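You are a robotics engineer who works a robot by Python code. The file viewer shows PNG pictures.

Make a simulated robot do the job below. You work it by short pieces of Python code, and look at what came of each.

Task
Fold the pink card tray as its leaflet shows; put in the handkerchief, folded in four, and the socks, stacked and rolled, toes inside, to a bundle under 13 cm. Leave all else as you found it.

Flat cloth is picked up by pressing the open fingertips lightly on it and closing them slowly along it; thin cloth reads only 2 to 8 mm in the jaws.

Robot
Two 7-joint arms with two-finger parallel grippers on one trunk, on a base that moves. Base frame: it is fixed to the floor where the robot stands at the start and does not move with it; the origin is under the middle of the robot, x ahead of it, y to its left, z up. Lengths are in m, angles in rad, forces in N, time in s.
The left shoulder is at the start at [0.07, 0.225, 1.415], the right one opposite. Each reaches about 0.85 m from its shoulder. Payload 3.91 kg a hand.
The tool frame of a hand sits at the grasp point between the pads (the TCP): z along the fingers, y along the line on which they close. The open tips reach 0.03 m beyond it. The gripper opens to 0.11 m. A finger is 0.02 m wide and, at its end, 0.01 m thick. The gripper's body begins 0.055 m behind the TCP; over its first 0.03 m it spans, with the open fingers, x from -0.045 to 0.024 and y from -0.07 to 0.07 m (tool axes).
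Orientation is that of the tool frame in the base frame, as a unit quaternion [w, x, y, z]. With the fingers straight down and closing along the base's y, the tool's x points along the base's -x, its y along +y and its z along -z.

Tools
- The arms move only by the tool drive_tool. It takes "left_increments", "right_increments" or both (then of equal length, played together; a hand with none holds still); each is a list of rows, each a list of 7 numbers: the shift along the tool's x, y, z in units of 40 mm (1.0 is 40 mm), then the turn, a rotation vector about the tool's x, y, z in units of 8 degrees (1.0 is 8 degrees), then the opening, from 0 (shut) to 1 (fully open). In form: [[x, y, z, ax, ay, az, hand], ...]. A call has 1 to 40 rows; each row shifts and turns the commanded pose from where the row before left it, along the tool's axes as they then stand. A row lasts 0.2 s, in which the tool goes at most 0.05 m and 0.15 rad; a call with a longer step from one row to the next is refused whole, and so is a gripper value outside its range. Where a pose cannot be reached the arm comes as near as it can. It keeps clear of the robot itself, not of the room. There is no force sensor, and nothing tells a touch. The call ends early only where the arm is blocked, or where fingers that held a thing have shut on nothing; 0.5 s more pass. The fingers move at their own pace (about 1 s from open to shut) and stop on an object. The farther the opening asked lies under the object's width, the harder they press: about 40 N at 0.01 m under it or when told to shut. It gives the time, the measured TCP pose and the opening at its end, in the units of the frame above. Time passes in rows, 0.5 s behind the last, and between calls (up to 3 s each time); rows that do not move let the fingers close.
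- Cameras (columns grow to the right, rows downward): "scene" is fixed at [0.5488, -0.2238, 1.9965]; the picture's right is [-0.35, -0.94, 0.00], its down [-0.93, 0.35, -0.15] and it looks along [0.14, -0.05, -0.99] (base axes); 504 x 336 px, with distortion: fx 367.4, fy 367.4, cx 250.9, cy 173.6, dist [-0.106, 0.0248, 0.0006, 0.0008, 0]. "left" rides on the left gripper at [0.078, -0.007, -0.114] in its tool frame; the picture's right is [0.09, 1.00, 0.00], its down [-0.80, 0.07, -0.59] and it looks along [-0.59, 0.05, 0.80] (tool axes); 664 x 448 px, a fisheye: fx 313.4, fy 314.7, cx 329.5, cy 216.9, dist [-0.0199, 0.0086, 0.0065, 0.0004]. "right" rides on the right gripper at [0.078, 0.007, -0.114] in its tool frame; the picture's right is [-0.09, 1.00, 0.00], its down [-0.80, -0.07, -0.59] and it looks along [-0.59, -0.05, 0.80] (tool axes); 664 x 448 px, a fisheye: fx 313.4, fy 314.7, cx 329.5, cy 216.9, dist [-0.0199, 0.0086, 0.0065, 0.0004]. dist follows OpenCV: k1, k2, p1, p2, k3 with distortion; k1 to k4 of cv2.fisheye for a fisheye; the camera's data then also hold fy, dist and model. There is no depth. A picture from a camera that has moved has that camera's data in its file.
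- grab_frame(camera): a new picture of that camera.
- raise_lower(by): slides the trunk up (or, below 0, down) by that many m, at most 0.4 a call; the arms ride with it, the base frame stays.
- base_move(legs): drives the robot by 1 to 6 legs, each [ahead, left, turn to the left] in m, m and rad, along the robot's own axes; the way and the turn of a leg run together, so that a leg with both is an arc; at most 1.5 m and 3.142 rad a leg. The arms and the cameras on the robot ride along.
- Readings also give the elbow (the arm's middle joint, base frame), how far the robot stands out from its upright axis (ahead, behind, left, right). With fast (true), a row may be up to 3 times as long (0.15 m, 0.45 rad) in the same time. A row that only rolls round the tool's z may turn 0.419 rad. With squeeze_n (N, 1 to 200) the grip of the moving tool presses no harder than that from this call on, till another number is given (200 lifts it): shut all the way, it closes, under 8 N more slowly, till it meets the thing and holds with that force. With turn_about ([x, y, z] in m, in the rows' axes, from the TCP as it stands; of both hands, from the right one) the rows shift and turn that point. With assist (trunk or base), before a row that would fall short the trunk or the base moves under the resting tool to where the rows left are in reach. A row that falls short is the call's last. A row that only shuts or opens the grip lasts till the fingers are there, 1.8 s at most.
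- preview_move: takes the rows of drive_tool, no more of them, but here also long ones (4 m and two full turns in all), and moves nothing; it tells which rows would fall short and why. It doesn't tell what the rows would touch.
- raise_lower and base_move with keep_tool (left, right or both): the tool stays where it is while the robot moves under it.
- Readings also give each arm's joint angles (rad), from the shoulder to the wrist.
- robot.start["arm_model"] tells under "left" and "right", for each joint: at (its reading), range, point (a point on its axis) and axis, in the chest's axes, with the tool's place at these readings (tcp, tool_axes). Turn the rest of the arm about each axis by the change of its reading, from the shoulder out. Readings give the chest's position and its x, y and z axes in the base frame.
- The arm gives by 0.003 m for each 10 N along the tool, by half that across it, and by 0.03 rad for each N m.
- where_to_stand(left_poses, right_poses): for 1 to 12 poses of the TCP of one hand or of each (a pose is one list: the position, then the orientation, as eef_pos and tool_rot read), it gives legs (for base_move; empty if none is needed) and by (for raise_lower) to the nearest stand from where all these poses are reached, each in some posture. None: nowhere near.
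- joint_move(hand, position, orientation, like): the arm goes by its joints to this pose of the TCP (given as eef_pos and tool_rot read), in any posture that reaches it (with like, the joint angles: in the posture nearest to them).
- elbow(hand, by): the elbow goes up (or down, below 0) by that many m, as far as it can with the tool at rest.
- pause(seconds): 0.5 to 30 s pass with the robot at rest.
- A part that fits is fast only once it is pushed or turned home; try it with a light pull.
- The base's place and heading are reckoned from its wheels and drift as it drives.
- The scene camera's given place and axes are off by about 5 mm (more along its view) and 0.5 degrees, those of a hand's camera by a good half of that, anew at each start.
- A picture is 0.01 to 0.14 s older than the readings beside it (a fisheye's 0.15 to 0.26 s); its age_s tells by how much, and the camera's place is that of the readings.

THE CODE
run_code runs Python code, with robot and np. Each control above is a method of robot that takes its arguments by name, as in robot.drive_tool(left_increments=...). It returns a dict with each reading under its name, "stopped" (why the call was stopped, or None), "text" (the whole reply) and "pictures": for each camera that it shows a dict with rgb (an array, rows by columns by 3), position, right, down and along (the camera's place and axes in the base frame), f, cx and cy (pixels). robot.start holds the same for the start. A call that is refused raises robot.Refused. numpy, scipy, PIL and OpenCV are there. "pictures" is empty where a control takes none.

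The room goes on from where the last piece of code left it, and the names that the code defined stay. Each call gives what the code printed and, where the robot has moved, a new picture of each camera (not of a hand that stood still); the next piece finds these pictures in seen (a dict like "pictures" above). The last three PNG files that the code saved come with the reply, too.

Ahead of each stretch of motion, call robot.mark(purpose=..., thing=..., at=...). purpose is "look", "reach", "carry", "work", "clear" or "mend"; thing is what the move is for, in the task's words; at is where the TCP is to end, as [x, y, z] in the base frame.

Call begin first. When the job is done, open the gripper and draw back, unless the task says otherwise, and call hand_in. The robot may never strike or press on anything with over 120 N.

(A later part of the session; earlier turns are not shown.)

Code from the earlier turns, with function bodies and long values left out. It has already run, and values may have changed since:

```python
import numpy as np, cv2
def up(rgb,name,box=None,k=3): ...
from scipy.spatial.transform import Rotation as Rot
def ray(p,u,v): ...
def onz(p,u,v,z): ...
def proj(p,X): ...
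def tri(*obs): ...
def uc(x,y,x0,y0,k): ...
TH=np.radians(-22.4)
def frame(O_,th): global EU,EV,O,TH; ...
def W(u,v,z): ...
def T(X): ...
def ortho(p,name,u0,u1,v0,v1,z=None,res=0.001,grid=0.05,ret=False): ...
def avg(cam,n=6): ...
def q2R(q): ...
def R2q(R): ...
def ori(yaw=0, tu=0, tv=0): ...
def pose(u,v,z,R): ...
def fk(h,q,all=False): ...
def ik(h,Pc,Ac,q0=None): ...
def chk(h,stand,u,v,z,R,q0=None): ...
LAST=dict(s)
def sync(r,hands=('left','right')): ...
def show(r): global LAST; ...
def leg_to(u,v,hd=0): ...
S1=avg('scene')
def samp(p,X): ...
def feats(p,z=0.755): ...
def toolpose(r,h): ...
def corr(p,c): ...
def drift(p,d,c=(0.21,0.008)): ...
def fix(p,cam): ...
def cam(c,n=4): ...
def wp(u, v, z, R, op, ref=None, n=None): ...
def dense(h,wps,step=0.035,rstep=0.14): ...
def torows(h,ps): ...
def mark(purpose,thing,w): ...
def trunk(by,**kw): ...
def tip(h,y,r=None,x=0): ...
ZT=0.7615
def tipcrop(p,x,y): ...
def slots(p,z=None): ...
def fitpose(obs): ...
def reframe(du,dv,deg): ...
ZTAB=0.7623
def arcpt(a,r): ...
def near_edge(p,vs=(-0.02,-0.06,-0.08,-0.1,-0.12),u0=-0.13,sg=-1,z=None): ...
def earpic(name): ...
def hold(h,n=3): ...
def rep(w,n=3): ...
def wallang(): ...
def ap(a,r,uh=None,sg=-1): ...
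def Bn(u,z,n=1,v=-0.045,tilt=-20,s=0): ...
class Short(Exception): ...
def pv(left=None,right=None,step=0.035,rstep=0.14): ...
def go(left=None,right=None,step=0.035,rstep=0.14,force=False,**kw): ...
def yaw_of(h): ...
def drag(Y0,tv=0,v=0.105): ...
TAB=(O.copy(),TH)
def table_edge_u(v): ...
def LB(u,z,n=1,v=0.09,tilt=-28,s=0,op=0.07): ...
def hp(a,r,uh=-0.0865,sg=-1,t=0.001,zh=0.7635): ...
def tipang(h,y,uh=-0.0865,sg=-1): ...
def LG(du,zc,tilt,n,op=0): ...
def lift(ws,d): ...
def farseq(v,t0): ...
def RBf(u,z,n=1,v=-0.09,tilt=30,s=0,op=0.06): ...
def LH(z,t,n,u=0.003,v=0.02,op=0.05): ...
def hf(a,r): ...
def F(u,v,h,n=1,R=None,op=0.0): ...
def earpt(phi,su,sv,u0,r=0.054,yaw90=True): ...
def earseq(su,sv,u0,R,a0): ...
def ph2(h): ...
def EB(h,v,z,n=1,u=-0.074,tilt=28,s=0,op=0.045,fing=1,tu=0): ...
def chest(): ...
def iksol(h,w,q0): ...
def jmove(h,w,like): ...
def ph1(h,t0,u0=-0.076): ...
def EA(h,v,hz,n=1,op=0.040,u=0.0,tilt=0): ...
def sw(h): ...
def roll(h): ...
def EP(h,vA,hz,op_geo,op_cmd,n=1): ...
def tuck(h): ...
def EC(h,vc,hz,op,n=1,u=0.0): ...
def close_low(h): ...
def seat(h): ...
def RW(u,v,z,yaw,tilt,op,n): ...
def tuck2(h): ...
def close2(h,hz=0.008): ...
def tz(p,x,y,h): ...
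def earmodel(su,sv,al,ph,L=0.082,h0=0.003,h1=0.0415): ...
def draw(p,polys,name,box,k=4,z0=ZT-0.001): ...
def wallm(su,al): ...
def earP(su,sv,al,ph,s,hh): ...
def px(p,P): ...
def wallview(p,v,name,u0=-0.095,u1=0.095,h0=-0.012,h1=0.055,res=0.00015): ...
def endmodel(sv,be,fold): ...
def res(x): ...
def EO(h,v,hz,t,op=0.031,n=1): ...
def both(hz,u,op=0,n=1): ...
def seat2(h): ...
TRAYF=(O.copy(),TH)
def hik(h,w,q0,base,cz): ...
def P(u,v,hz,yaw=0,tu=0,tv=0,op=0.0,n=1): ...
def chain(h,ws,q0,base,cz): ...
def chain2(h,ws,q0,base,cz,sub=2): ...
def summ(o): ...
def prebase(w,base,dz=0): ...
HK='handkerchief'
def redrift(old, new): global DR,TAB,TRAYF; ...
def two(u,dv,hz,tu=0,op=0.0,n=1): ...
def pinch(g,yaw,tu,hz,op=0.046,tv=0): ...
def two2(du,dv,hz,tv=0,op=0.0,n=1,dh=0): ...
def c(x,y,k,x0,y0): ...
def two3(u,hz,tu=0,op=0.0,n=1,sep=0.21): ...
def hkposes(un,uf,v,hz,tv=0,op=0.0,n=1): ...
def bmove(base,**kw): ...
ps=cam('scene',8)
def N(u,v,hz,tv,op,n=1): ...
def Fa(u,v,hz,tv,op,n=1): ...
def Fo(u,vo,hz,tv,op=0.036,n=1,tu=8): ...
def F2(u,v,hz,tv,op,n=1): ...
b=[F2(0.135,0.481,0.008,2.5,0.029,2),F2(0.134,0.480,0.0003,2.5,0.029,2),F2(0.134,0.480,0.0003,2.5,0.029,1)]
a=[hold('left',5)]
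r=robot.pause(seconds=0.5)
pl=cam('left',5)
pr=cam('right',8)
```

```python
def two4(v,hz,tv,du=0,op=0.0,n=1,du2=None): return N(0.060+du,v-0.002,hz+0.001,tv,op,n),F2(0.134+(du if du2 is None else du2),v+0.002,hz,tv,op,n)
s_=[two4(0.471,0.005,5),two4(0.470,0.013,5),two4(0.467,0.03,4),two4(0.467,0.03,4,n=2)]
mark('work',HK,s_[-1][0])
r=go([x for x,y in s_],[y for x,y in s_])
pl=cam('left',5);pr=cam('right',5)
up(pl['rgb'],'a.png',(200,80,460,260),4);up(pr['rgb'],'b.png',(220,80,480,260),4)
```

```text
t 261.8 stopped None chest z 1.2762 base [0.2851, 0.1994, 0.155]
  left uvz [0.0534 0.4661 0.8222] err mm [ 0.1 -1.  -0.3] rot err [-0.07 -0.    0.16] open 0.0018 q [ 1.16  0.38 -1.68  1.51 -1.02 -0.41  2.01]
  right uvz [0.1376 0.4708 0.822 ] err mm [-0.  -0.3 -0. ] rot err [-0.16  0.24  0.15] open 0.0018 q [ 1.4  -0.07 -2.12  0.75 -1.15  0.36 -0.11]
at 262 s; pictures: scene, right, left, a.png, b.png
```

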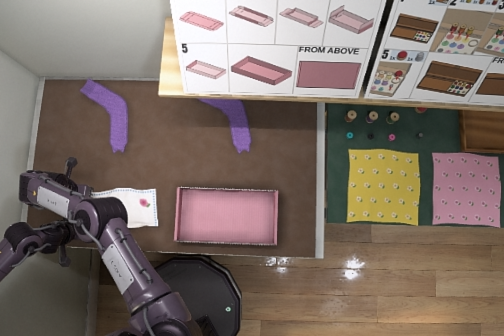

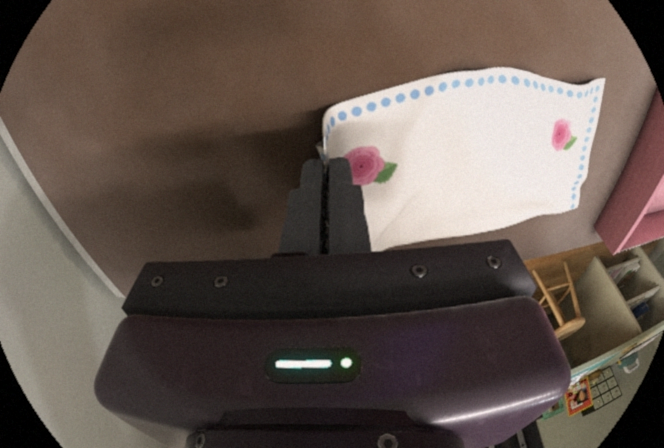

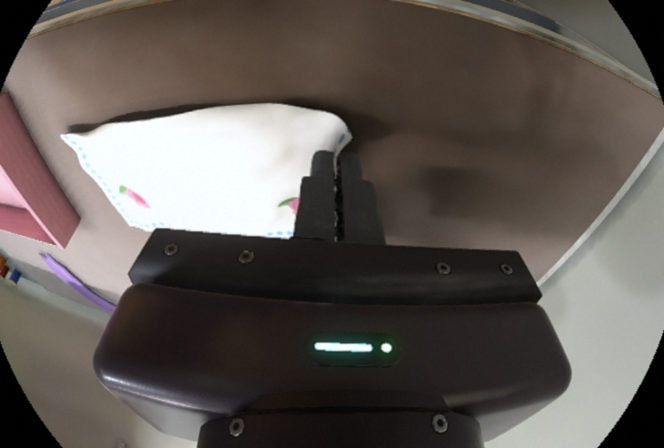

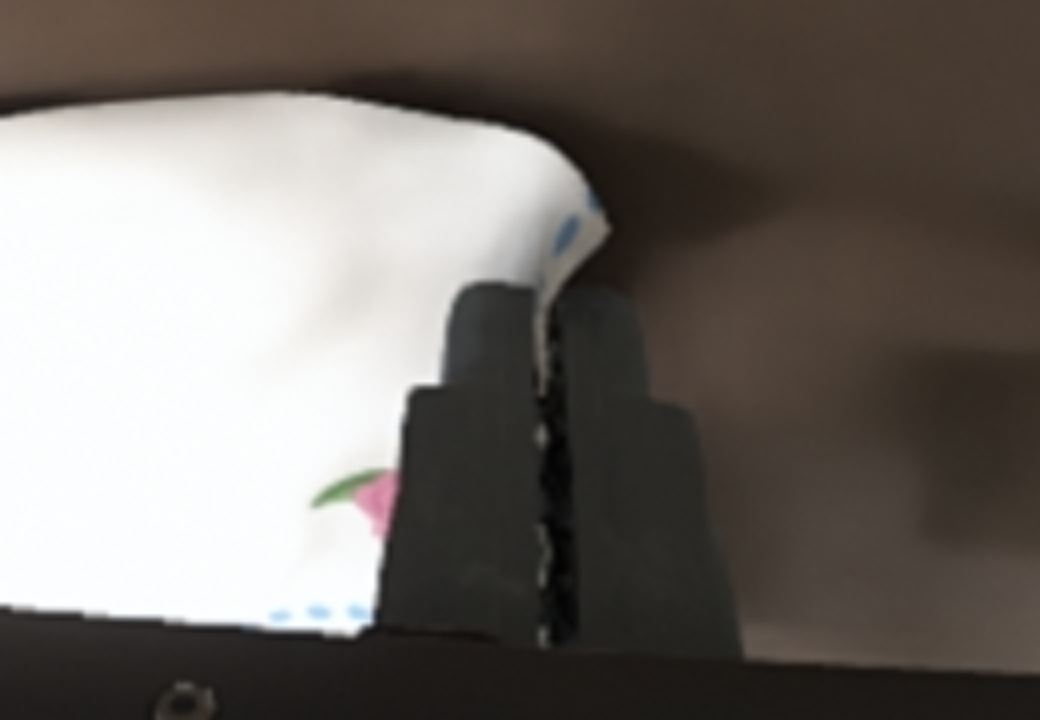

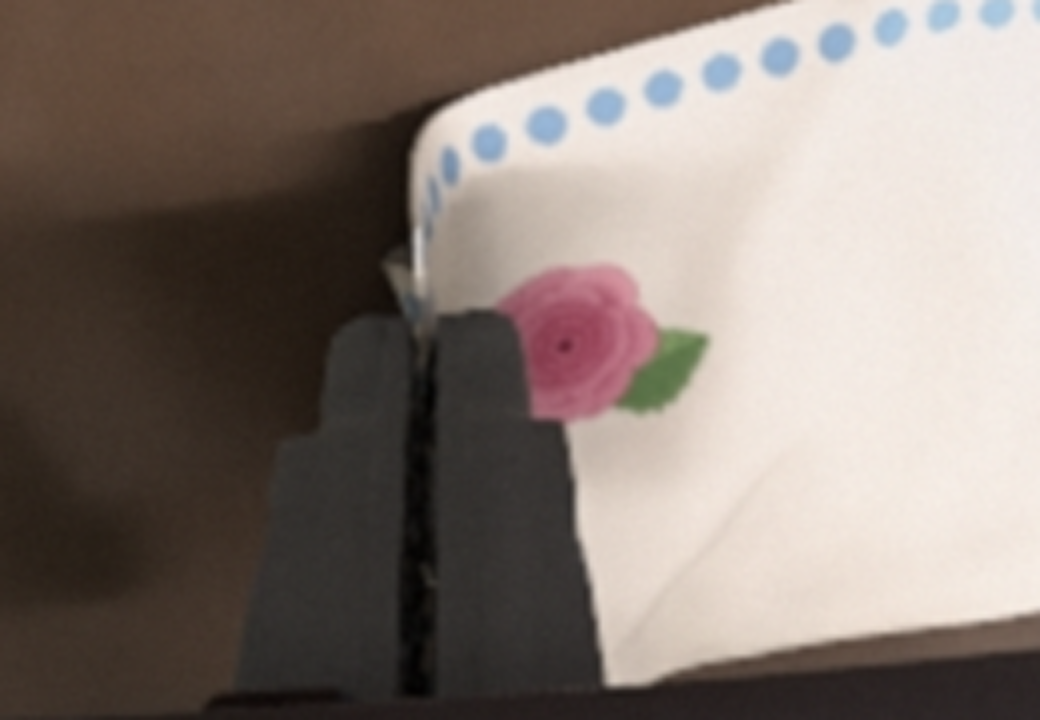

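```python
def hk2(un,uf,v,hz,tv=0,op=0.0,n=1): return P(un,v,hz,0,-13,tv,op=op,n=n),P(uf,v,hz,180,7,tv,op=op,n=n)
S2=[hk2(0.07,0.144,0.37,0.10),hk2(0.075,0.149,0.31,0.06,-15),hk2(0.078,0.152,0.28,0.012,-28),hk2(0.078,0.152,0.30,0.07,-10),hk2(0.075,0.165,0.38,0.0,3),hk2(0.075,0.165,0.33,0.16,0),hk2(0.06,0.15,0.15,0.19,0),hk2(0.06,0.15,-0.02,0.135,0),hk2(0.06,0.15,0.04,0.06,15),hk2(0.06,0.15,0.11,0.012,30)]
for base,cz in[((-0.341,0.2,12),1.275),((-0.341,0.17,12),1.275),((-0.341,0.19,20),1.275),((-0.341,0.13,10),1.275),((-0.341,0.13,10),1.33)]:
    print(np.round(base,2),cz)
    o=chain2('left',[x for x,y in S2],[1.3,0.2,-1.7,1.5,-1.2,-0.4,2.4],base,cz);print('  L',summ(o),[round(x[1]*1e3) for x in o],[round(x[3],2) for x in o])
    o=chain2('right',[y for x,y in S2],[1.6,0.0,-2.1,0.9,-1.1,0.4,-0.1],base,cz);print('  R',summ(o),[round(x[1]*1e3) for x in o])
```

```text
[-0.34  0.2  12.  ] 1.275
  L err 49.7 margin 0.01 elbow v 0.63 q0 [ 1.4   0.57 -1.79  1.87 -1.19 -0.43  2.61] [0, 0, 0, 0, 0, 0, 11, 50, 0, 0] [np.float64(0.27), np.float64(0.04), np.float64(0.01), np.float64(0.1), np.float64(0.55), np.float64(0.18), np.float64(0.01), np.float64(0.01), np.float64(0.21), np.float64(0.59)]
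  R err 22.7 margin 0.01 elbow v 0.17 q0 [ 1.54 -0.25 -2.13  0.79 -1.17  0.47 -0.24] [0, 0, 0, 0, 23, 0, 0, 0, 0, 0]
[-0.34  0.17 12.  ] 1.275
  L err 33.4 margin 0.01 elbow v 0.62 q0 [ 1.39  0.67 -1.78  1.89 -1.17 -0.42  2.52] [0, 0, 0, 0, 0, 0, 10, 33, 0, 0] [np.float64(0.3), np.float64(0.09), np.float64(0.03), np.float64(0.15), np.float64(0.58), np.float64(0.23), np.float64(0.01), np.float64(0.01), np.float64(0.3), np.float64(0.69)]
  R err 38.7 margin 0.01 elbow v 0.14 q0 [ 1.57 -0.39 -2.34  0.7  -1.02  0.68 -0.11] [2, 0, 0, 0, 39, 0, 0, 0, 0, 0]
[-0.34  0.19 20.  ] 1.275
  L err 52.3 margin 0.01 elbow v 0.61 q0 [ 1.4   0.42 -1.79  1.75 -1.18 -0.39  2.51] [0, 0, 3, 0, 0, 0, 0, 52, 0, 0] [np.float64(0.29), np.float64(0.15), np.float64(0.01), np.float64(0.19), np.float64(0.54), np.float64(0.24), np.float64(0.01), np.float64(0.01), np.float64(0.08), np.float64(0.34)]
  R err 1.8 margin 0.01 elbow v 0.20 q0 [ 1.57 -0.03 -2.08  1.01 -1.15  0.38 -0.13] [0, 0, 0, 0, 2, 0, 0, 0, 0, 0]
[-0.34  0.13 10.  ] 1.275
  L err 9.0 margin 0.01 elbow v 0.60 q0 [ 1.37  0.84 -1.76  1.92 -1.14 -0.41  2.41] [0, 0, 0, 0, 0, 0, 9, 6, 0, 0] [np.float64(0.33), np.float64(0.15), np.float64(0.01), np.float64(0.21), np.float64(0.63), np.float64(0.24), np.float64(0.01), np.float64(0.01), np.float64(0.37), np.float64(0.74)]
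  R err 68.4 margin 0.01 elbow v 0.09 q0 [ 1.5  -0.39 -2.12  0.67 -1.08  0.46 -0.2 ] [31, 0, 0, 0, 68, 10, 0, 0, 0, 3]
[-0.34  0.13 10.  ] 1.33
  L err 1.8 margin 0.01 elbow v 0.60 q0 [ 1.2   0.81 -1.72  1.81 -1.03 -0.5   2.28] [0, 0, 0, 0, 0, 0, 0, 2, 0, 0] [np.float64(0.44), np.float64(0.19), np.float64(0.07), np.float64(0.25), np.float64(0.73), np.float64(0.26), np.float64(0.01), np.float64(0.01), np.float64(0.47), np.float64(0.77)]
  R err 83.4 margin 0.01 elbow v 0.09 q0 [ 1.38 -0.39 -2.14  0.6  -1.01  0.38 -0.24] [39, 0, 0, 0, 83, 15, 0, 0, 0, 0]
at 262 s; pictures: none, as the robot has not moved
```

```python
def hk3(u,v,hz,yaw=0,tv=0,op=0.0,n=1):
    # u,v: midpoint between the two grips; the pair turns by yaw as a whole
    Rz=Rot.from_rotvec([0,0,np.radians(yaw)]);o=[]
    for du,dv,dh,w in((-0.037,-0.002,0.001,P(0,0,0,0,-13,tv)),(0.037,0.002,0,P(0,0,0,180,7,tv))):
        R_=Rz*w['R'];d=Rz.apply([du,dv,0]);o.append(wp(u+d[0],v+d[1],ZTAB+hz+dh,R_,op,ref=[0,0,0.03],n=n))
    return o
def multi(h,legs,q0):
    q=q0;res=[]
    for ws,base,cz in legs:
        o=chain2(h,[w[0 if h=='left' else 1] for w in ws],q,base,cz);q=o[-1][0];res+=[(round(x[1]*1e3),round(float(x[3]),2)) for x in o]+['|']
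    return res
B0=(-0.341,0.215,32)
for B1,c1,c2 in[((-0.341,0.13,6),1.44,1.38),((-0.341,0.16,4),1.44,1.37),((-0.341,0.11,9),1.44,1.38)]:
    legs=[([hk3(0.10,0.46,0.05),hk3(0.11,0.40,0.14)],B0,1.276),([hk3(0.15,0.2,0.305,-24),hk3(0.105,0.13,0.305,-12)],B1,c1),([hk3(0.105,0.13,0.305-c1+c2,-12),hk3(0.1,0.10,0.22,0),hk3(0.1,0.05,0.17),hk3(0.1,-0.01,0.11),hk3(0.1,0.055,0.06,0,15),hk3(0.1,0.10,0.012,0,30)],B1,c2)]
    print(B1,c2);print(' L',multi('left',legs,LAST['left_joint angles']));print(' R',multi('right',legs,LAST['right_joint angles']))
```

```text
(-0.341, 0.13, 6) 1.38
 L [(0, 0.37), (0, 0.29), '|', (0, 0.35), (0, 0.14), '|', (0, 0.14), (2, 0.01), (0, 0.07), (0, 0.13), (0, 0.56), (0, 0.75), '|']
 R [(0, 0.34), (0, 0.31), '|', (0, 0.31), (0, 0.34), '|', (0, 0.34), (0, 0.34), (0, 0.35), (0, 0.38), (0, 0.23), (36, 0.01), '|']
(-0.341, 0.16, 4) 1.37
 L [(0, 0.37), (0, 0.29), '|', (0, 0.33), (0, 0.09), '|', (0, 0.08), (9, 0.01), (0, 0.04), (0, 0.07), (0, 0.51), (0, 0.72), '|']
 R [(0, 0.34), (0, 0.31), '|', (0, 0.31), (0, 0.34), '|', (0, 0.34), (0, 0.33), (0, 0.34), (0, 0.37), (0, 0.23), (27, 0.01), '|']
(-0.341, 0.11, 9) 1.38
 L [(0, 0.37), (0, 0.29), '|', (0, 0.36), (0, 0.2), '|', (0, 0.2), (0, 0.01), (0, 0.11), (0, 0.14), (0, 0.56), (0, 0.74), '|']
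 R [(0, 0.34), (0, 0.31), '|', (0, 0.31), (0, 0.34), '|', (0, 0.34), (0, 0.34), (0, 0.35), (0, 0.38), (0, 0.23), (35, 0.01), '|']
at 262 s; pictures: none, as the robot has not moved
```

```python
s_=[hk3(0.098,0.46,0.055,0,2),hk3(0.102,0.44,0.085),hk3(0.107,0.415,0.115),hk3(0.11,0.395,0.14)]
mark('carry',HK,hk3(0.103,0.13,0.305)[0])
r=go([x for x,y in s_],[y for x,y in s_])
trunk(0.163)
pl=cam('left',3);pr=cam('right',3)
up(pl['rgb'],'a.png',(230,0,430,240),4);up(pr['rgb'],'b.png',(230,0,430,240),4)
```

```text
t 263.5 stopped None chest z 1.2763 base [0.2851, 0.1994, 0.153]
  left uvz [0.0662 0.3913 0.9325] err mm [-0.  -1.7 -0. ] rot err [0.01 0.12 0.19] open 0.0018 q [ 1.45  0.16 -1.71  1.64 -1.28 -0.31  2.47]
  right uvz [0.1509 0.3945 0.9322] err mm [ 0.3 -2.5  0.1] rot err [0.11 0.04 0.3 ] open 0.0018 q [ 1.63  0.4  -1.94  1.42 -1.24  0.23  0.  ]
t 266.0 stopped None chest z 1.4404 base [0.2851, 0.1994, 0.155]
  left uvz [0.0663 0.3918 1.0949] err mm [0. 0. 0.] rot err [0. 0. 0.] open 0.0018 q [ 1.44  0.16 -1.71  1.64 -1.28 -0.32  2.47]
  right uvz [0.1517 0.3956 1.0946] err mm [0. 0. 0.] rot err [0. 0. 0.] open 0.0018 q [ 1.62  0.4  -1.92  1.41 -1.25  0.22 -0.  ]
at 266 s; pictures: scene, right, left, a.png, b.png
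```

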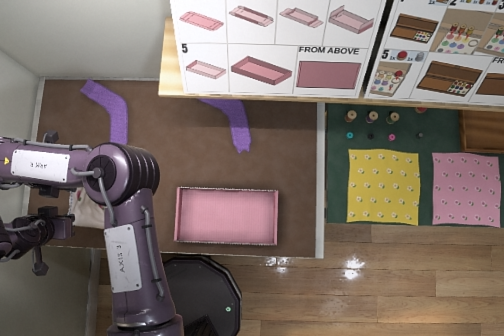

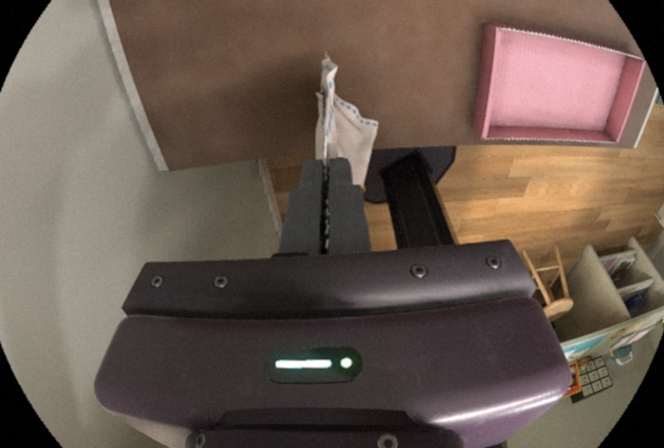

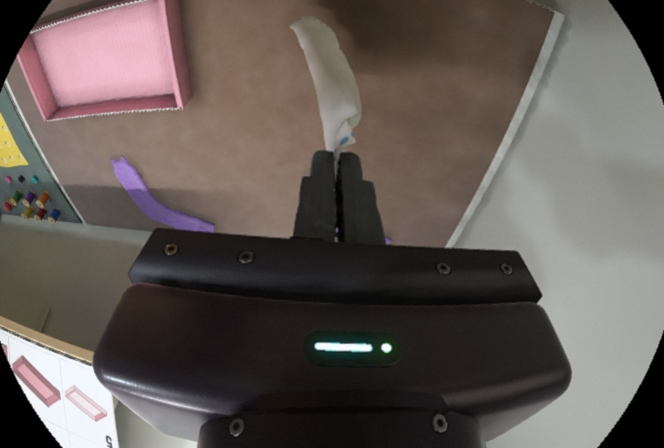

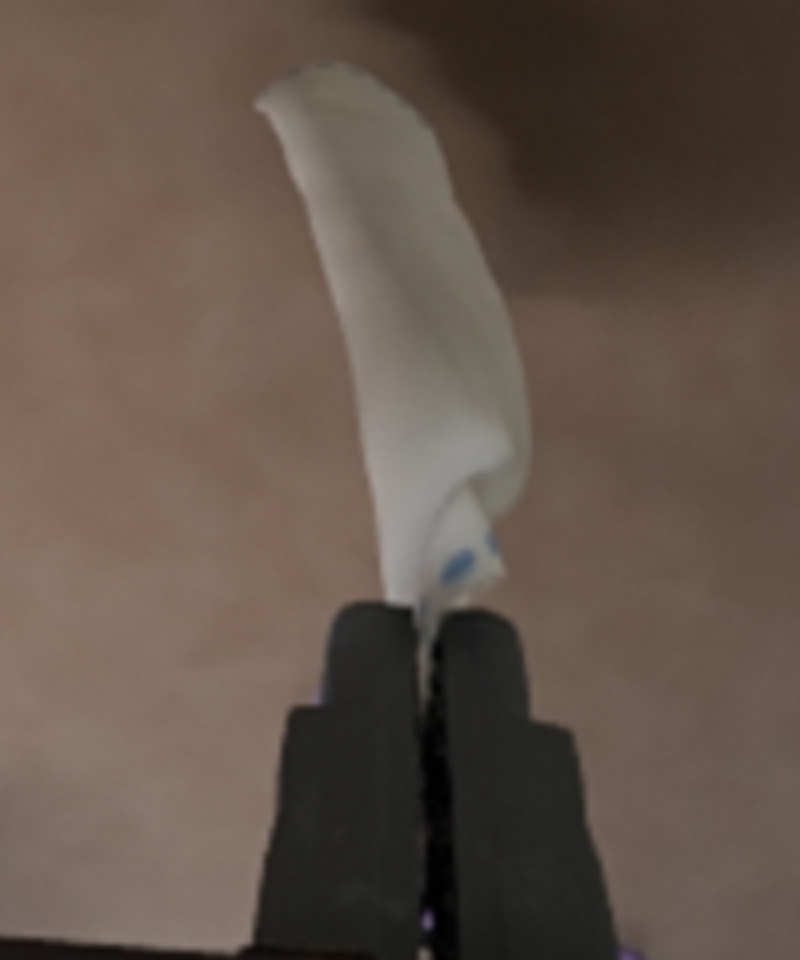

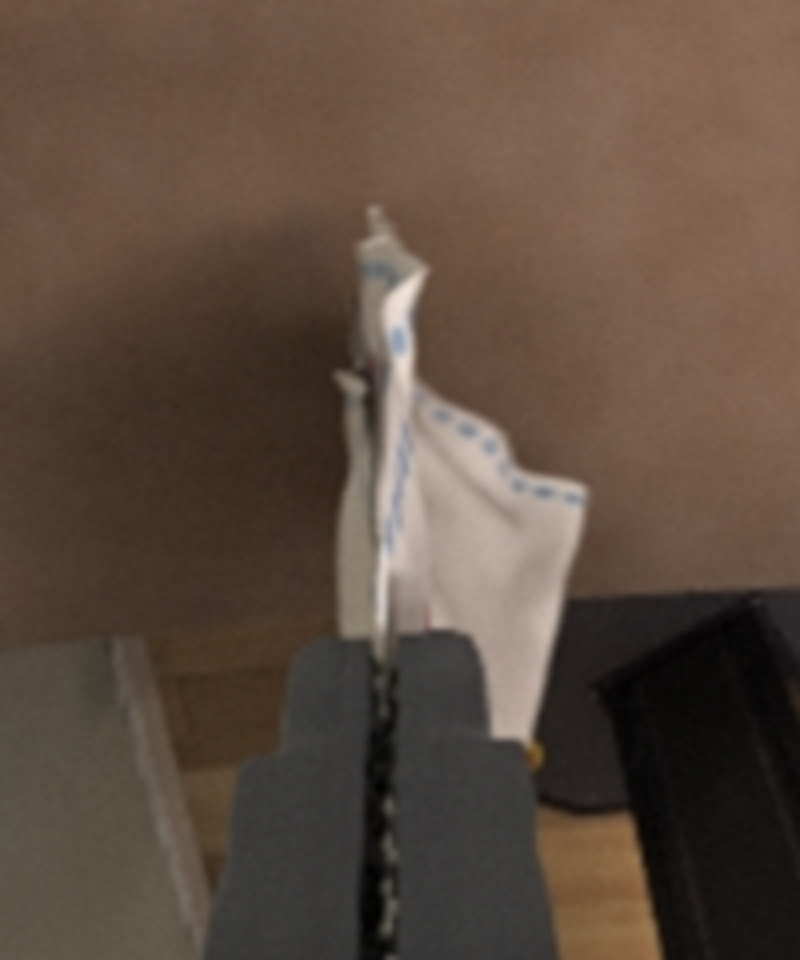

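```python
B1=(-0.341,0.11,9)
mark('carry',HK,hk3(0.103,0.13,0.305)[0])
r=bmove(B1)
def hk3(u,v,hz,yaw=0,tv=0,op=0.0,n=1,sp=0.0385):
    Rz=Rot.from_rotvec([0,0,np.radians(yaw)]);o=[]
    for du,dv,dh,w in((-sp,-0.002,0.001,P(0,0,0,0,-13,tv)),(sp,0.002,0,P(0,0,0,180,7,tv))):
        R_=Rz*w['R'];d=Rz.apply([du,dv,0]);o.append(wp(u+d[0],v+d[1],ZTAB+hz+dh,R_,op,ref=[0,0,0.03],n=n))
    return o
print(np.round(tip('left',0),3),np.round(tip('right',0),3))
pl=cam('left',5);pr=cam('right',5)
ortho(pl,'a.png',-0.02,0.22,-0.2,0.22,z=ZT+0.043,res=0.0005,grid=0.02)
ortho(pr,'b.png',-0.02,0.22,-0.2,0.22,z=ZT+0.043,res=0.0005,grid=0.02)
ortho(S1 if False else cam('scene',6),'c.png',-0.02,0.22,-0.2,0.22,z=ZT+0.043,res=0.0005,grid=0.02)
```

```text
t 268.5 stopped None chest z 1.4405 base [0.2385, 0.1074, -0.24]
  left uvz [0.0987 0.1186 1.0958] err mm [0. 0. 0.] rot err [0. 0. 0.] open 0.0018 q [ 1.44  0.16 -1.71  1.64 -1.28 -0.32  2.47]
  right uvz [0.1795 0.0895 1.0957] err mm [0. 0. 0.] rot err [0. 0. 0.] open 0.0018 q [ 1.62  0.41 -1.92  1.42 -1.25  0.22 -0.  ]
elbow [-0.0223  0.4189  1.401 ]
[0.105 0.116 1.067] [0.176 0.091 1.066]
at 270 s; pictures: scene, right, left, a.png, b.png, c.png
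```

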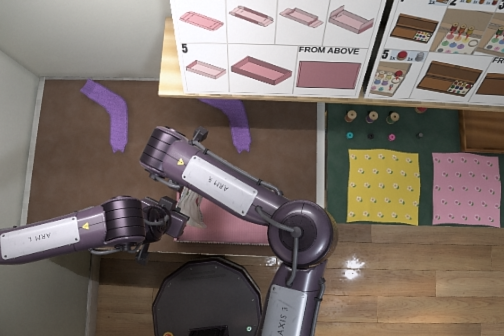

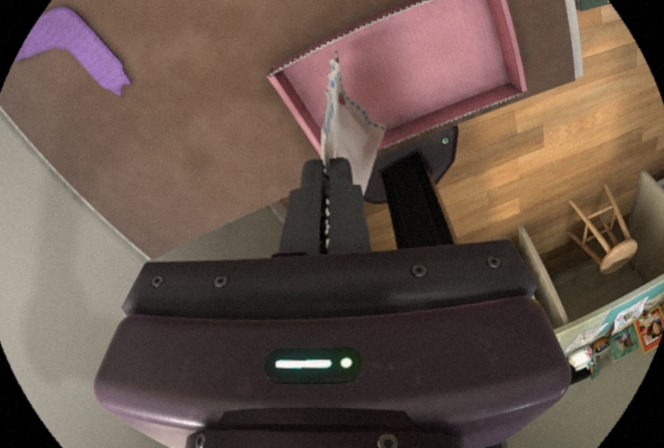

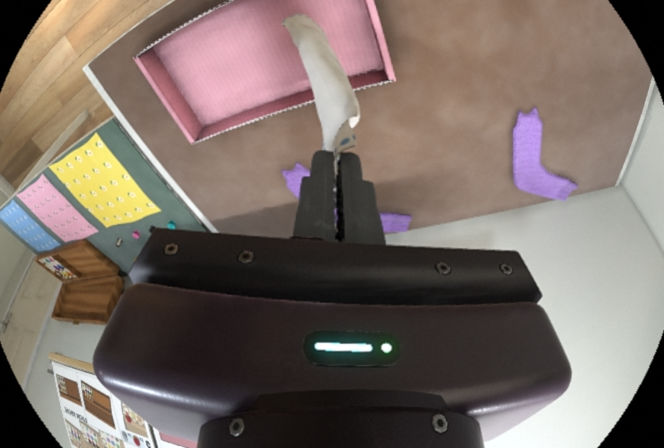

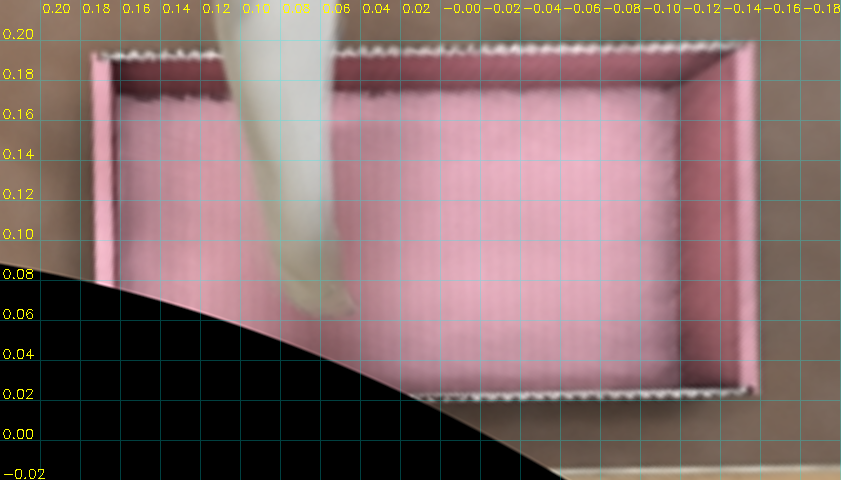

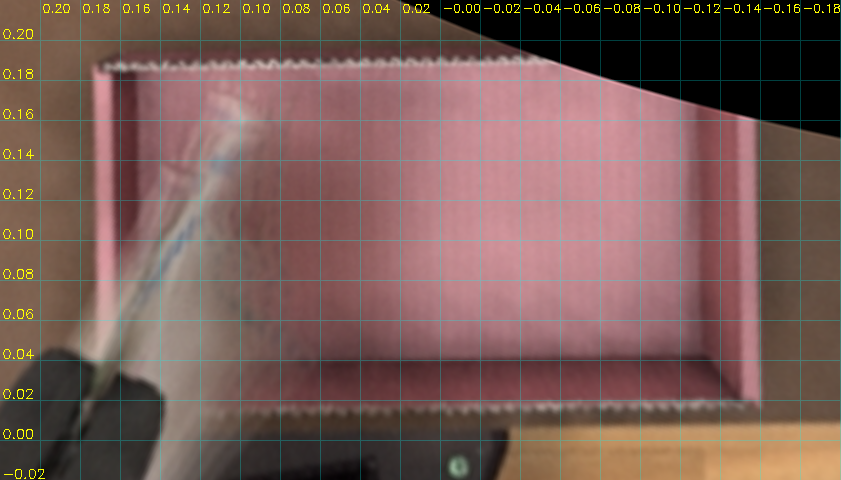

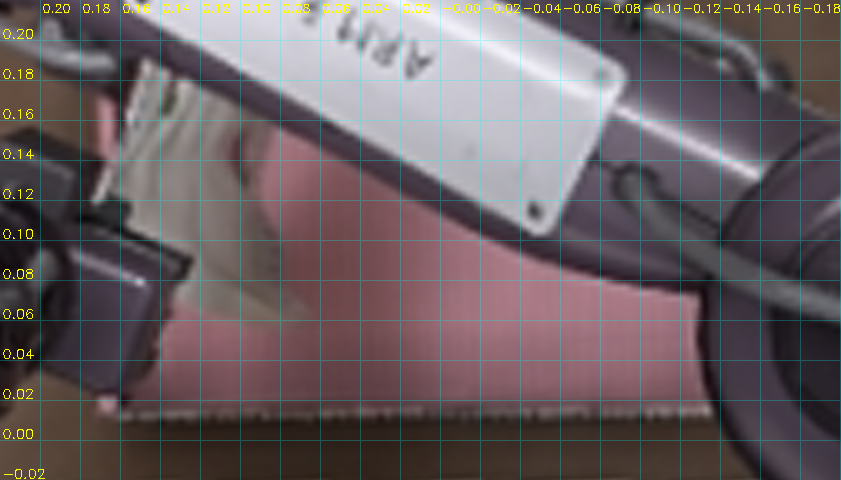

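```python
frame(*TRAYF);cs=[W(a_,b_,0) for a_,b_ in[(0.0876,0.165),(0.0876,-0.165),(-0.0876,0.165),(-0.0876,-0.165)]];frame(*TAB)
redrift([T(x)[:2] for x in cs],[(0.190,0.1735),(0.196,-0.1575),(0.0145,0.171),(0.020,-0.1595)])
print(T(TRAYF[0]),np.degrees(TRAYF[1]-TH))
s_=[hk3(0.127,0.11,0.303,-22,n=2),hk3(0.112,0.118,0.303,-21,n=2),hk3(0.108,0.12,0.303,-20,n=2)]
mark('carry',HK,hk3(0.108,0.12,0.26)[0])
r=go([x for x,y in s_],[y for x,y in s_])
trunk(-0.04)
robot.pause(seconds=1.0)
pl=cam('left',1);pr=cam('right',1)
up(pl['rgb'],'a.png',(180,0,460,240),4);up(pr['rgb'],'b.png',(230,0,510,240),4)
```

```text
pose [ 0.0032 -0.0006] 0.6582166195374282 res [ 0.  -0.2 -0.6  0.8  0.3 -0.6  0.2 -0. ]
[0.102  0.0063 0.    ] 0.2799999999999985
t 271.4 stopped None chest z 1.4405 base [0.2385, 0.1074, -0.24]
  left uvz [0.0652 0.1356 1.0956] err mm [0.4 2.  0.1] rot err [-0.24 -0.06 -0.12] open 0.0018 q [ 1.48  0.21 -1.76  1.8  -1.27 -0.33  2.62]
  right uvz [0.1482 0.1097 1.0955] err mm [-0.1  2.2  0.4] rot err [-0.11 -0.11  0.01] open 0.0018 q [ 1.62  0.39 -1.91  1.5  -1.25  0.18  0.05]
t 272.5 stopped None chest z 1.4 base [0.2385, 0.1074, -0.24]
  left uvz [0.0651 0.1348 1.0561] err mm [0. 0. 0.] rot err [0. 0. 0.] open 0.0018 q [ 1.49  0.21 -1.76  1.8  -1.27 -0.33  2.63]
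  right uvz [0.1479 0.1092 1.0556] err mm [0. 0. 0.] rot err [0. 0. 0.] open 0.0018 q [ 1.62  0.39 -1.91  1.5  -1.25  0.19  0.05]
at 274 s; pictures: scene, right, left, a.png, b.png
```

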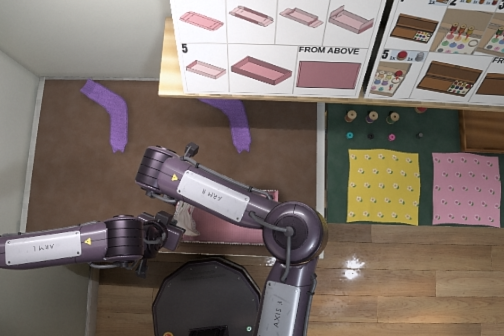

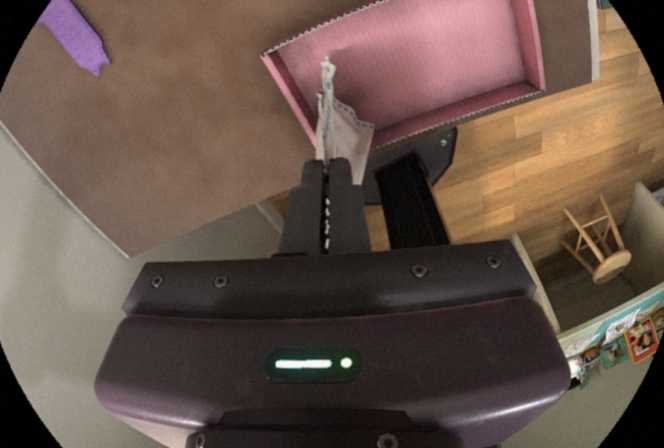

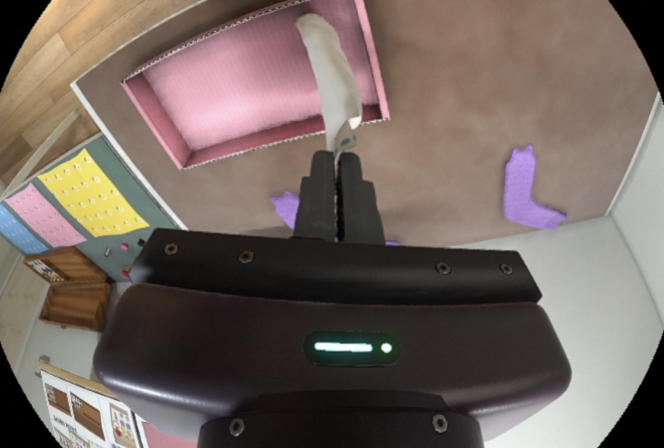

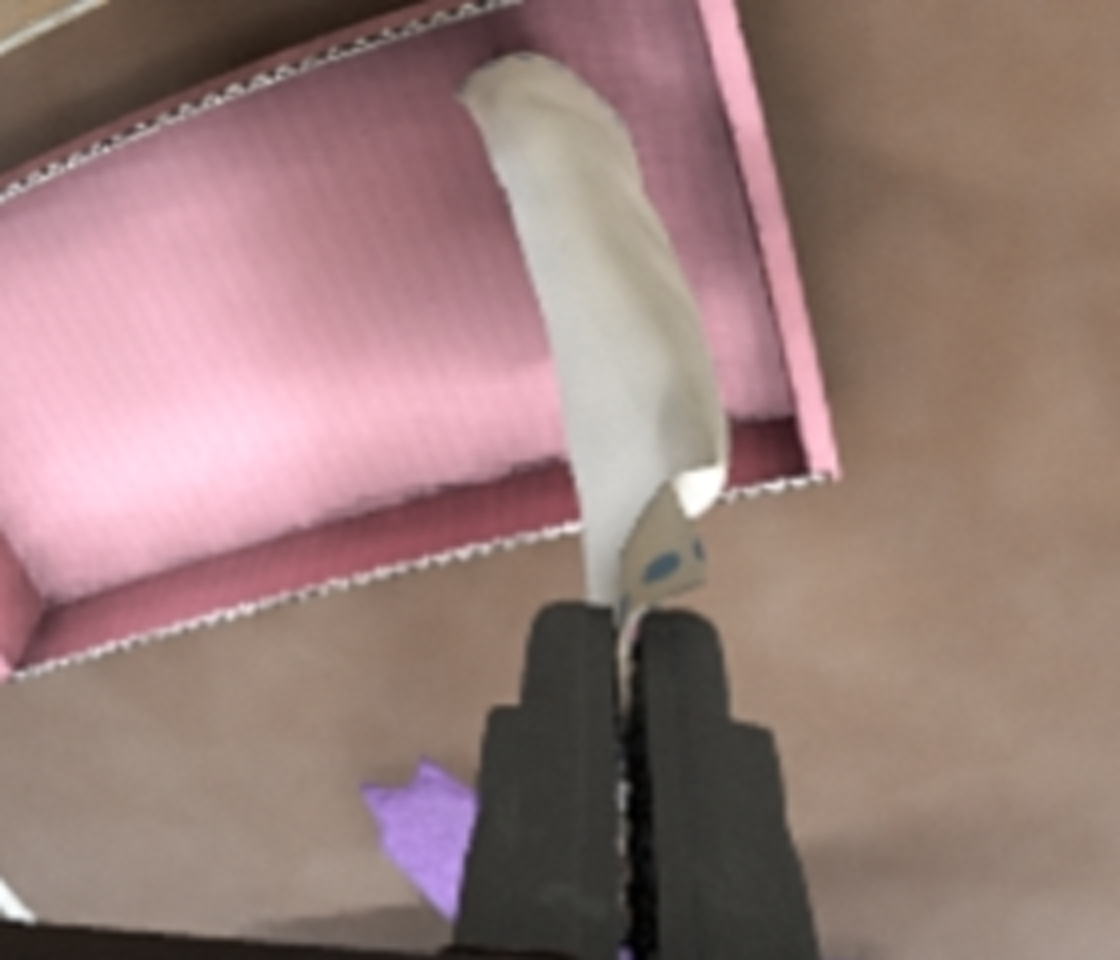

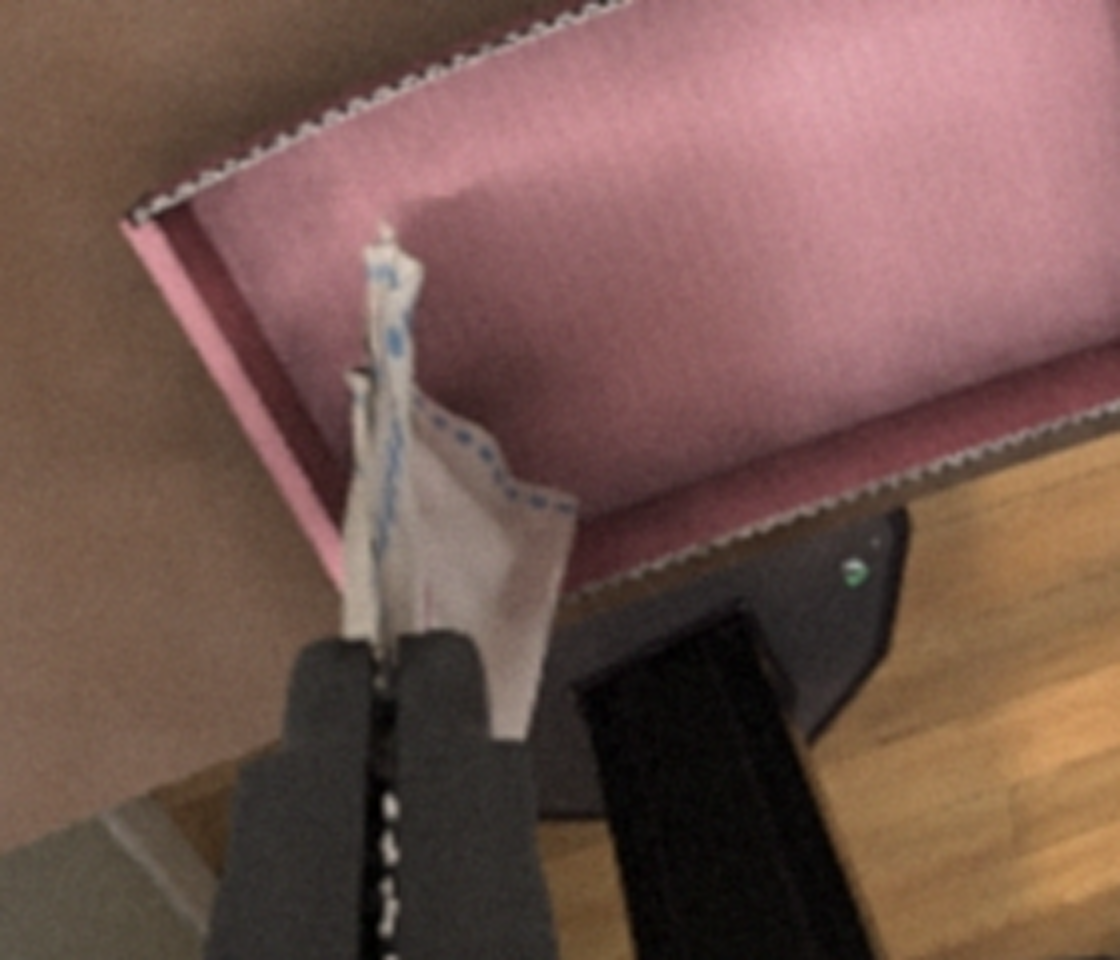

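```python
pl=cam('left',3);pr=cam('right',6)
X,e=tri((pl,*c(460,97,4,180,0)),(pr,*c(578,497,4,230,0)));print('near corner',np.round(T(X)-[0,0,ZT],3),e)
for nm,xy in[('top far',(385,225)),('other',(355,375)),('mid',(415,385))]:
    print(nm,[np.round(T(onz(pr,*c(*xy,4,230,0),ZT+hh))[:2],3) for hh in(0.01,0.03,0.1,0.2)])
up(pr['rgb'],'a.png',(295,40,395,180),8);up(pl['rgb'],'b.png',(280,0,380,160),7)
print(T(pr['position']),T(pl['position']))
```

```text
near corner [0.043 0.09  0.035] [0.00163594858007904, 0.0016359485800791938]
top far [array([0.144, 0.109]), array([0.148, 0.107]), array([0.164, 0.1  ]), array([0.187, 0.09 ])]
other [array([0.102, 0.14 ]), array([0.108, 0.136]), array([0.132, 0.123]), array([0.165, 0.105])]
mid [array([0.09 , 0.124]), array([0.097, 0.121]), array([0.123, 0.111]), array([0.159, 0.097])]
[0.2314 0.0696 1.1581] [-0.031   0.1623  1.1513]
at 274 s; pictures: a.png, b.png
```

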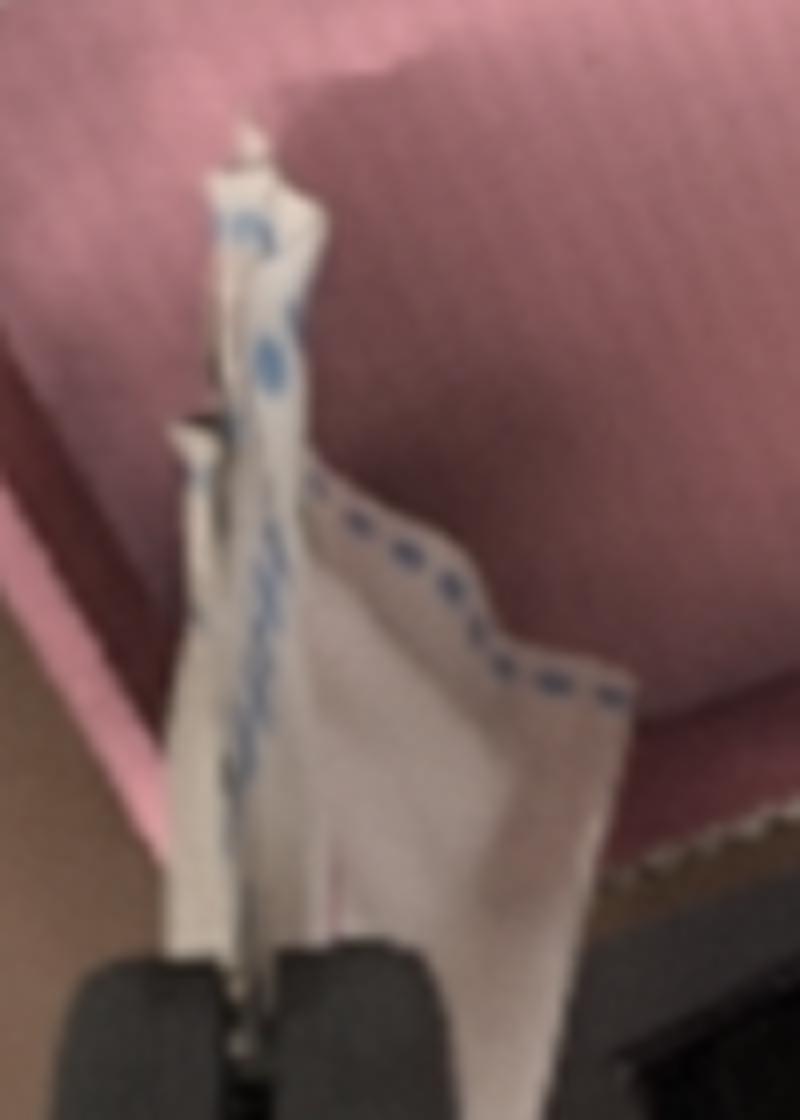

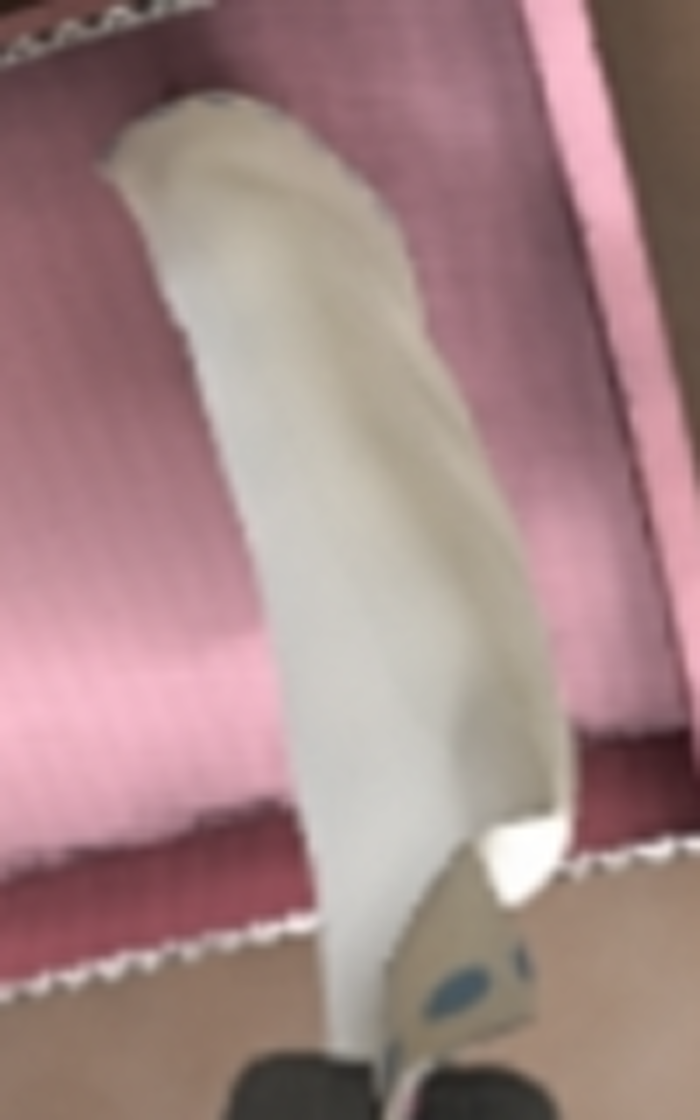

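```python
s_=[hk3(0.106,0.114,0.243,-18),hk3(0.105,0.098,0.223,-14),hk3(0.104,0.075,0.206,-10),hk3(0.103,0.047,0.191,-6),hk3(0.102,0.015,0.178,-2),hk3(0.102,-0.012,0.170,0)]
mark('work',HK,hk3(0.102,-0.012,0.11)[0])
r=go([x for x,y in s_],[y for x,y in s_])
trunk(-0.06)
pl=cam('left',3);pr=cam('right',3);ps=cam('scene',5)
up(pl['rgb'],'a.png',(250,0,560,250),3.5);up(pr['rgb'],'b.png',(100,0,410,250),3.5)
ortho(ps,'c.png',-0.0,0.21,-0.18,0.19,z=ZT+0.003,res=0.0004,grid=0.02)
```

```text
Traceback (most recent call last):
  File "code156", line 3, in <module>
    r=go([x for x,y in s_],[y for x,y in s_])
  File "code33", line 13, in go
    if not force and not t.startswith('every row is in reach'): raise Short(f'{n} rows: '+t)
                                                                ^^^^^^^^^^^^^^^^^^^^^^^^^^^^
Short: 6 rows: left hand would fall short: row 6 (row 6: the arm would meet the robot's body; short by 0.007 m and 0.017 rad; the last pose is in reach with the trunk moved by -0.05 m; with assist the robot looks for a place from which the rows are in reach)
at 274 s; pictures: scene
```

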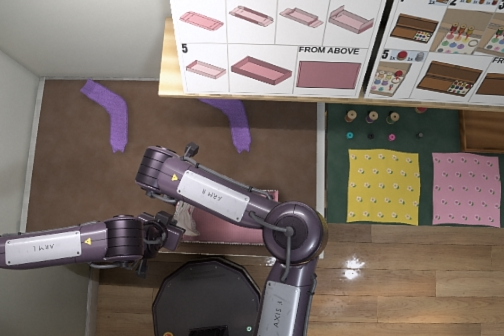

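```python
for tv in(4,7,10):
    s_=[hk3(0.106,0.114,0.243,-18),hk3(0.105,0.098,0.223,-14),hk3(0.104,0.075,0.206,-10,tv*0.2),hk3(0.103,0.047,0.191,-6,tv*0.5),hk3(0.102,0.015,0.178,-2,tv*0.8),hk3(0.102,-0.012,0.170,0,tv)]
    ret=[hk3(0.102,0.015,0.15,0,12),hk3(0.102,0.045,0.125,0,17),hk3(0.102,0.075,0.097,0,22),hk3(0.102,0.098,0.073,0,27)]
    print(tv,pv([x for x,y in s_+ret],[y for x,y in s_+ret]))
```

```text
4 (10, "right hand would fall short: row 10 (row 10: the arm can't take that pose from this posture; short by 0.019 m and 0.052 rad; the last pose is in reach with the trunk moved by -0.3 m; with assist the robot looks for a place from which the rows are in reach)")
7 (10, "right hand would fall short: row 10 (row 10: the arm can't take that pose from this posture; short by 0.019 m and 0.052 rad; the last pose is in reach with the trunk moved by -0.3 m; with assist the robot looks for a place from which the rows are in reach)")
10 (10, "right hand would fall short: row 10 (row 10: the arm can't take that pose from this posture; short by 0.019 m and 0.052 rad; the last pose is in reach with the trunk moved by -0.3 m; with assist the robot looks for a place from which the rows are in reach)")
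at 274 s; pictures: scene
```

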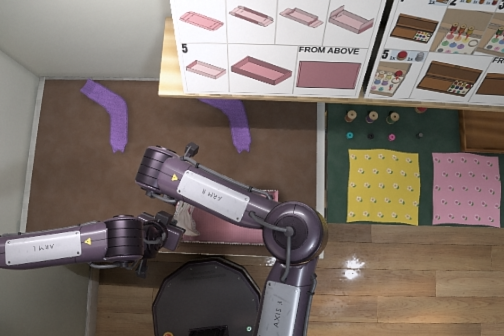

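```python
tv=4
s_=[hk3(0.106,0.114,0.243,-18),hk3(0.105,0.098,0.223,-14),hk3(0.104,0.075,0.206,-10,tv*0.2),hk3(0.103,0.047,0.191,-6,tv*0.5),hk3(0.102,0.015,0.178,-2,tv*0.8),hk3(0.102,-0.012,0.170,0,tv)]
mark('work',HK,hk3(0.102,-0.012,0.11)[0])
r=go([x for x,y in s_],[y for x,y in s_])
trunk(-0.06)
pl=cam('left',3);pr=cam('right',3);ps=cam('scene',5)
up(pl['rgb'],'a.png',(250,0,560,250),3.5);up(pr['rgb'],'b.png',(100,0,410,250),3.5)
ortho(ps,'c.png',-0.0,0.21,-0.18,0.19,z=ZT+0.003,res=0.0004,grid=0.02)
```

```text
t 275.2 stopped None chest z 1.4005 base [0.2385, 0.1074, -0.24]
  left uvz [ 0.0576 -0.0121  0.9617] err mm [ 0.8 -0.2 -0.8] rot err [0.31 0.1  0.13] open 0.0018 q [ 1.14 -0.27 -1.74  1.18 -1.22 -0.56  2.79]
  right uvz [ 0.1446 -0.0091  0.9609] err mm [ 0.5 -1.1 -1.1] rot err [ 0.14  0.08 -0.05] open 0.0018 q [ 1.54  0.53 -2.13  1.49 -1.11  0.09 -0.45]
t 276.5 stopped None chest z 1.3423 base [0.2385, 0.1074, -0.24]
  left uvz [ 0.0572 -0.0116  0.9022] err mm [0. 0. 0.] rot err [0. 0. 0.] open 0.0018 q [ 1.14 -0.27 -1.74  1.18 -1.21 -0.56  2.79]
  right uvz [ 0.1445 -0.0077  0.9016] err mm [0. 0. 0.] rot err [0. 0. 0.] open 0.0018 q [ 1.54  0.52 -2.14  1.49 -1.1   0.1  -0.45]
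at 277 s; pictures: scene, right, left, a.png, b.png, c.png
```

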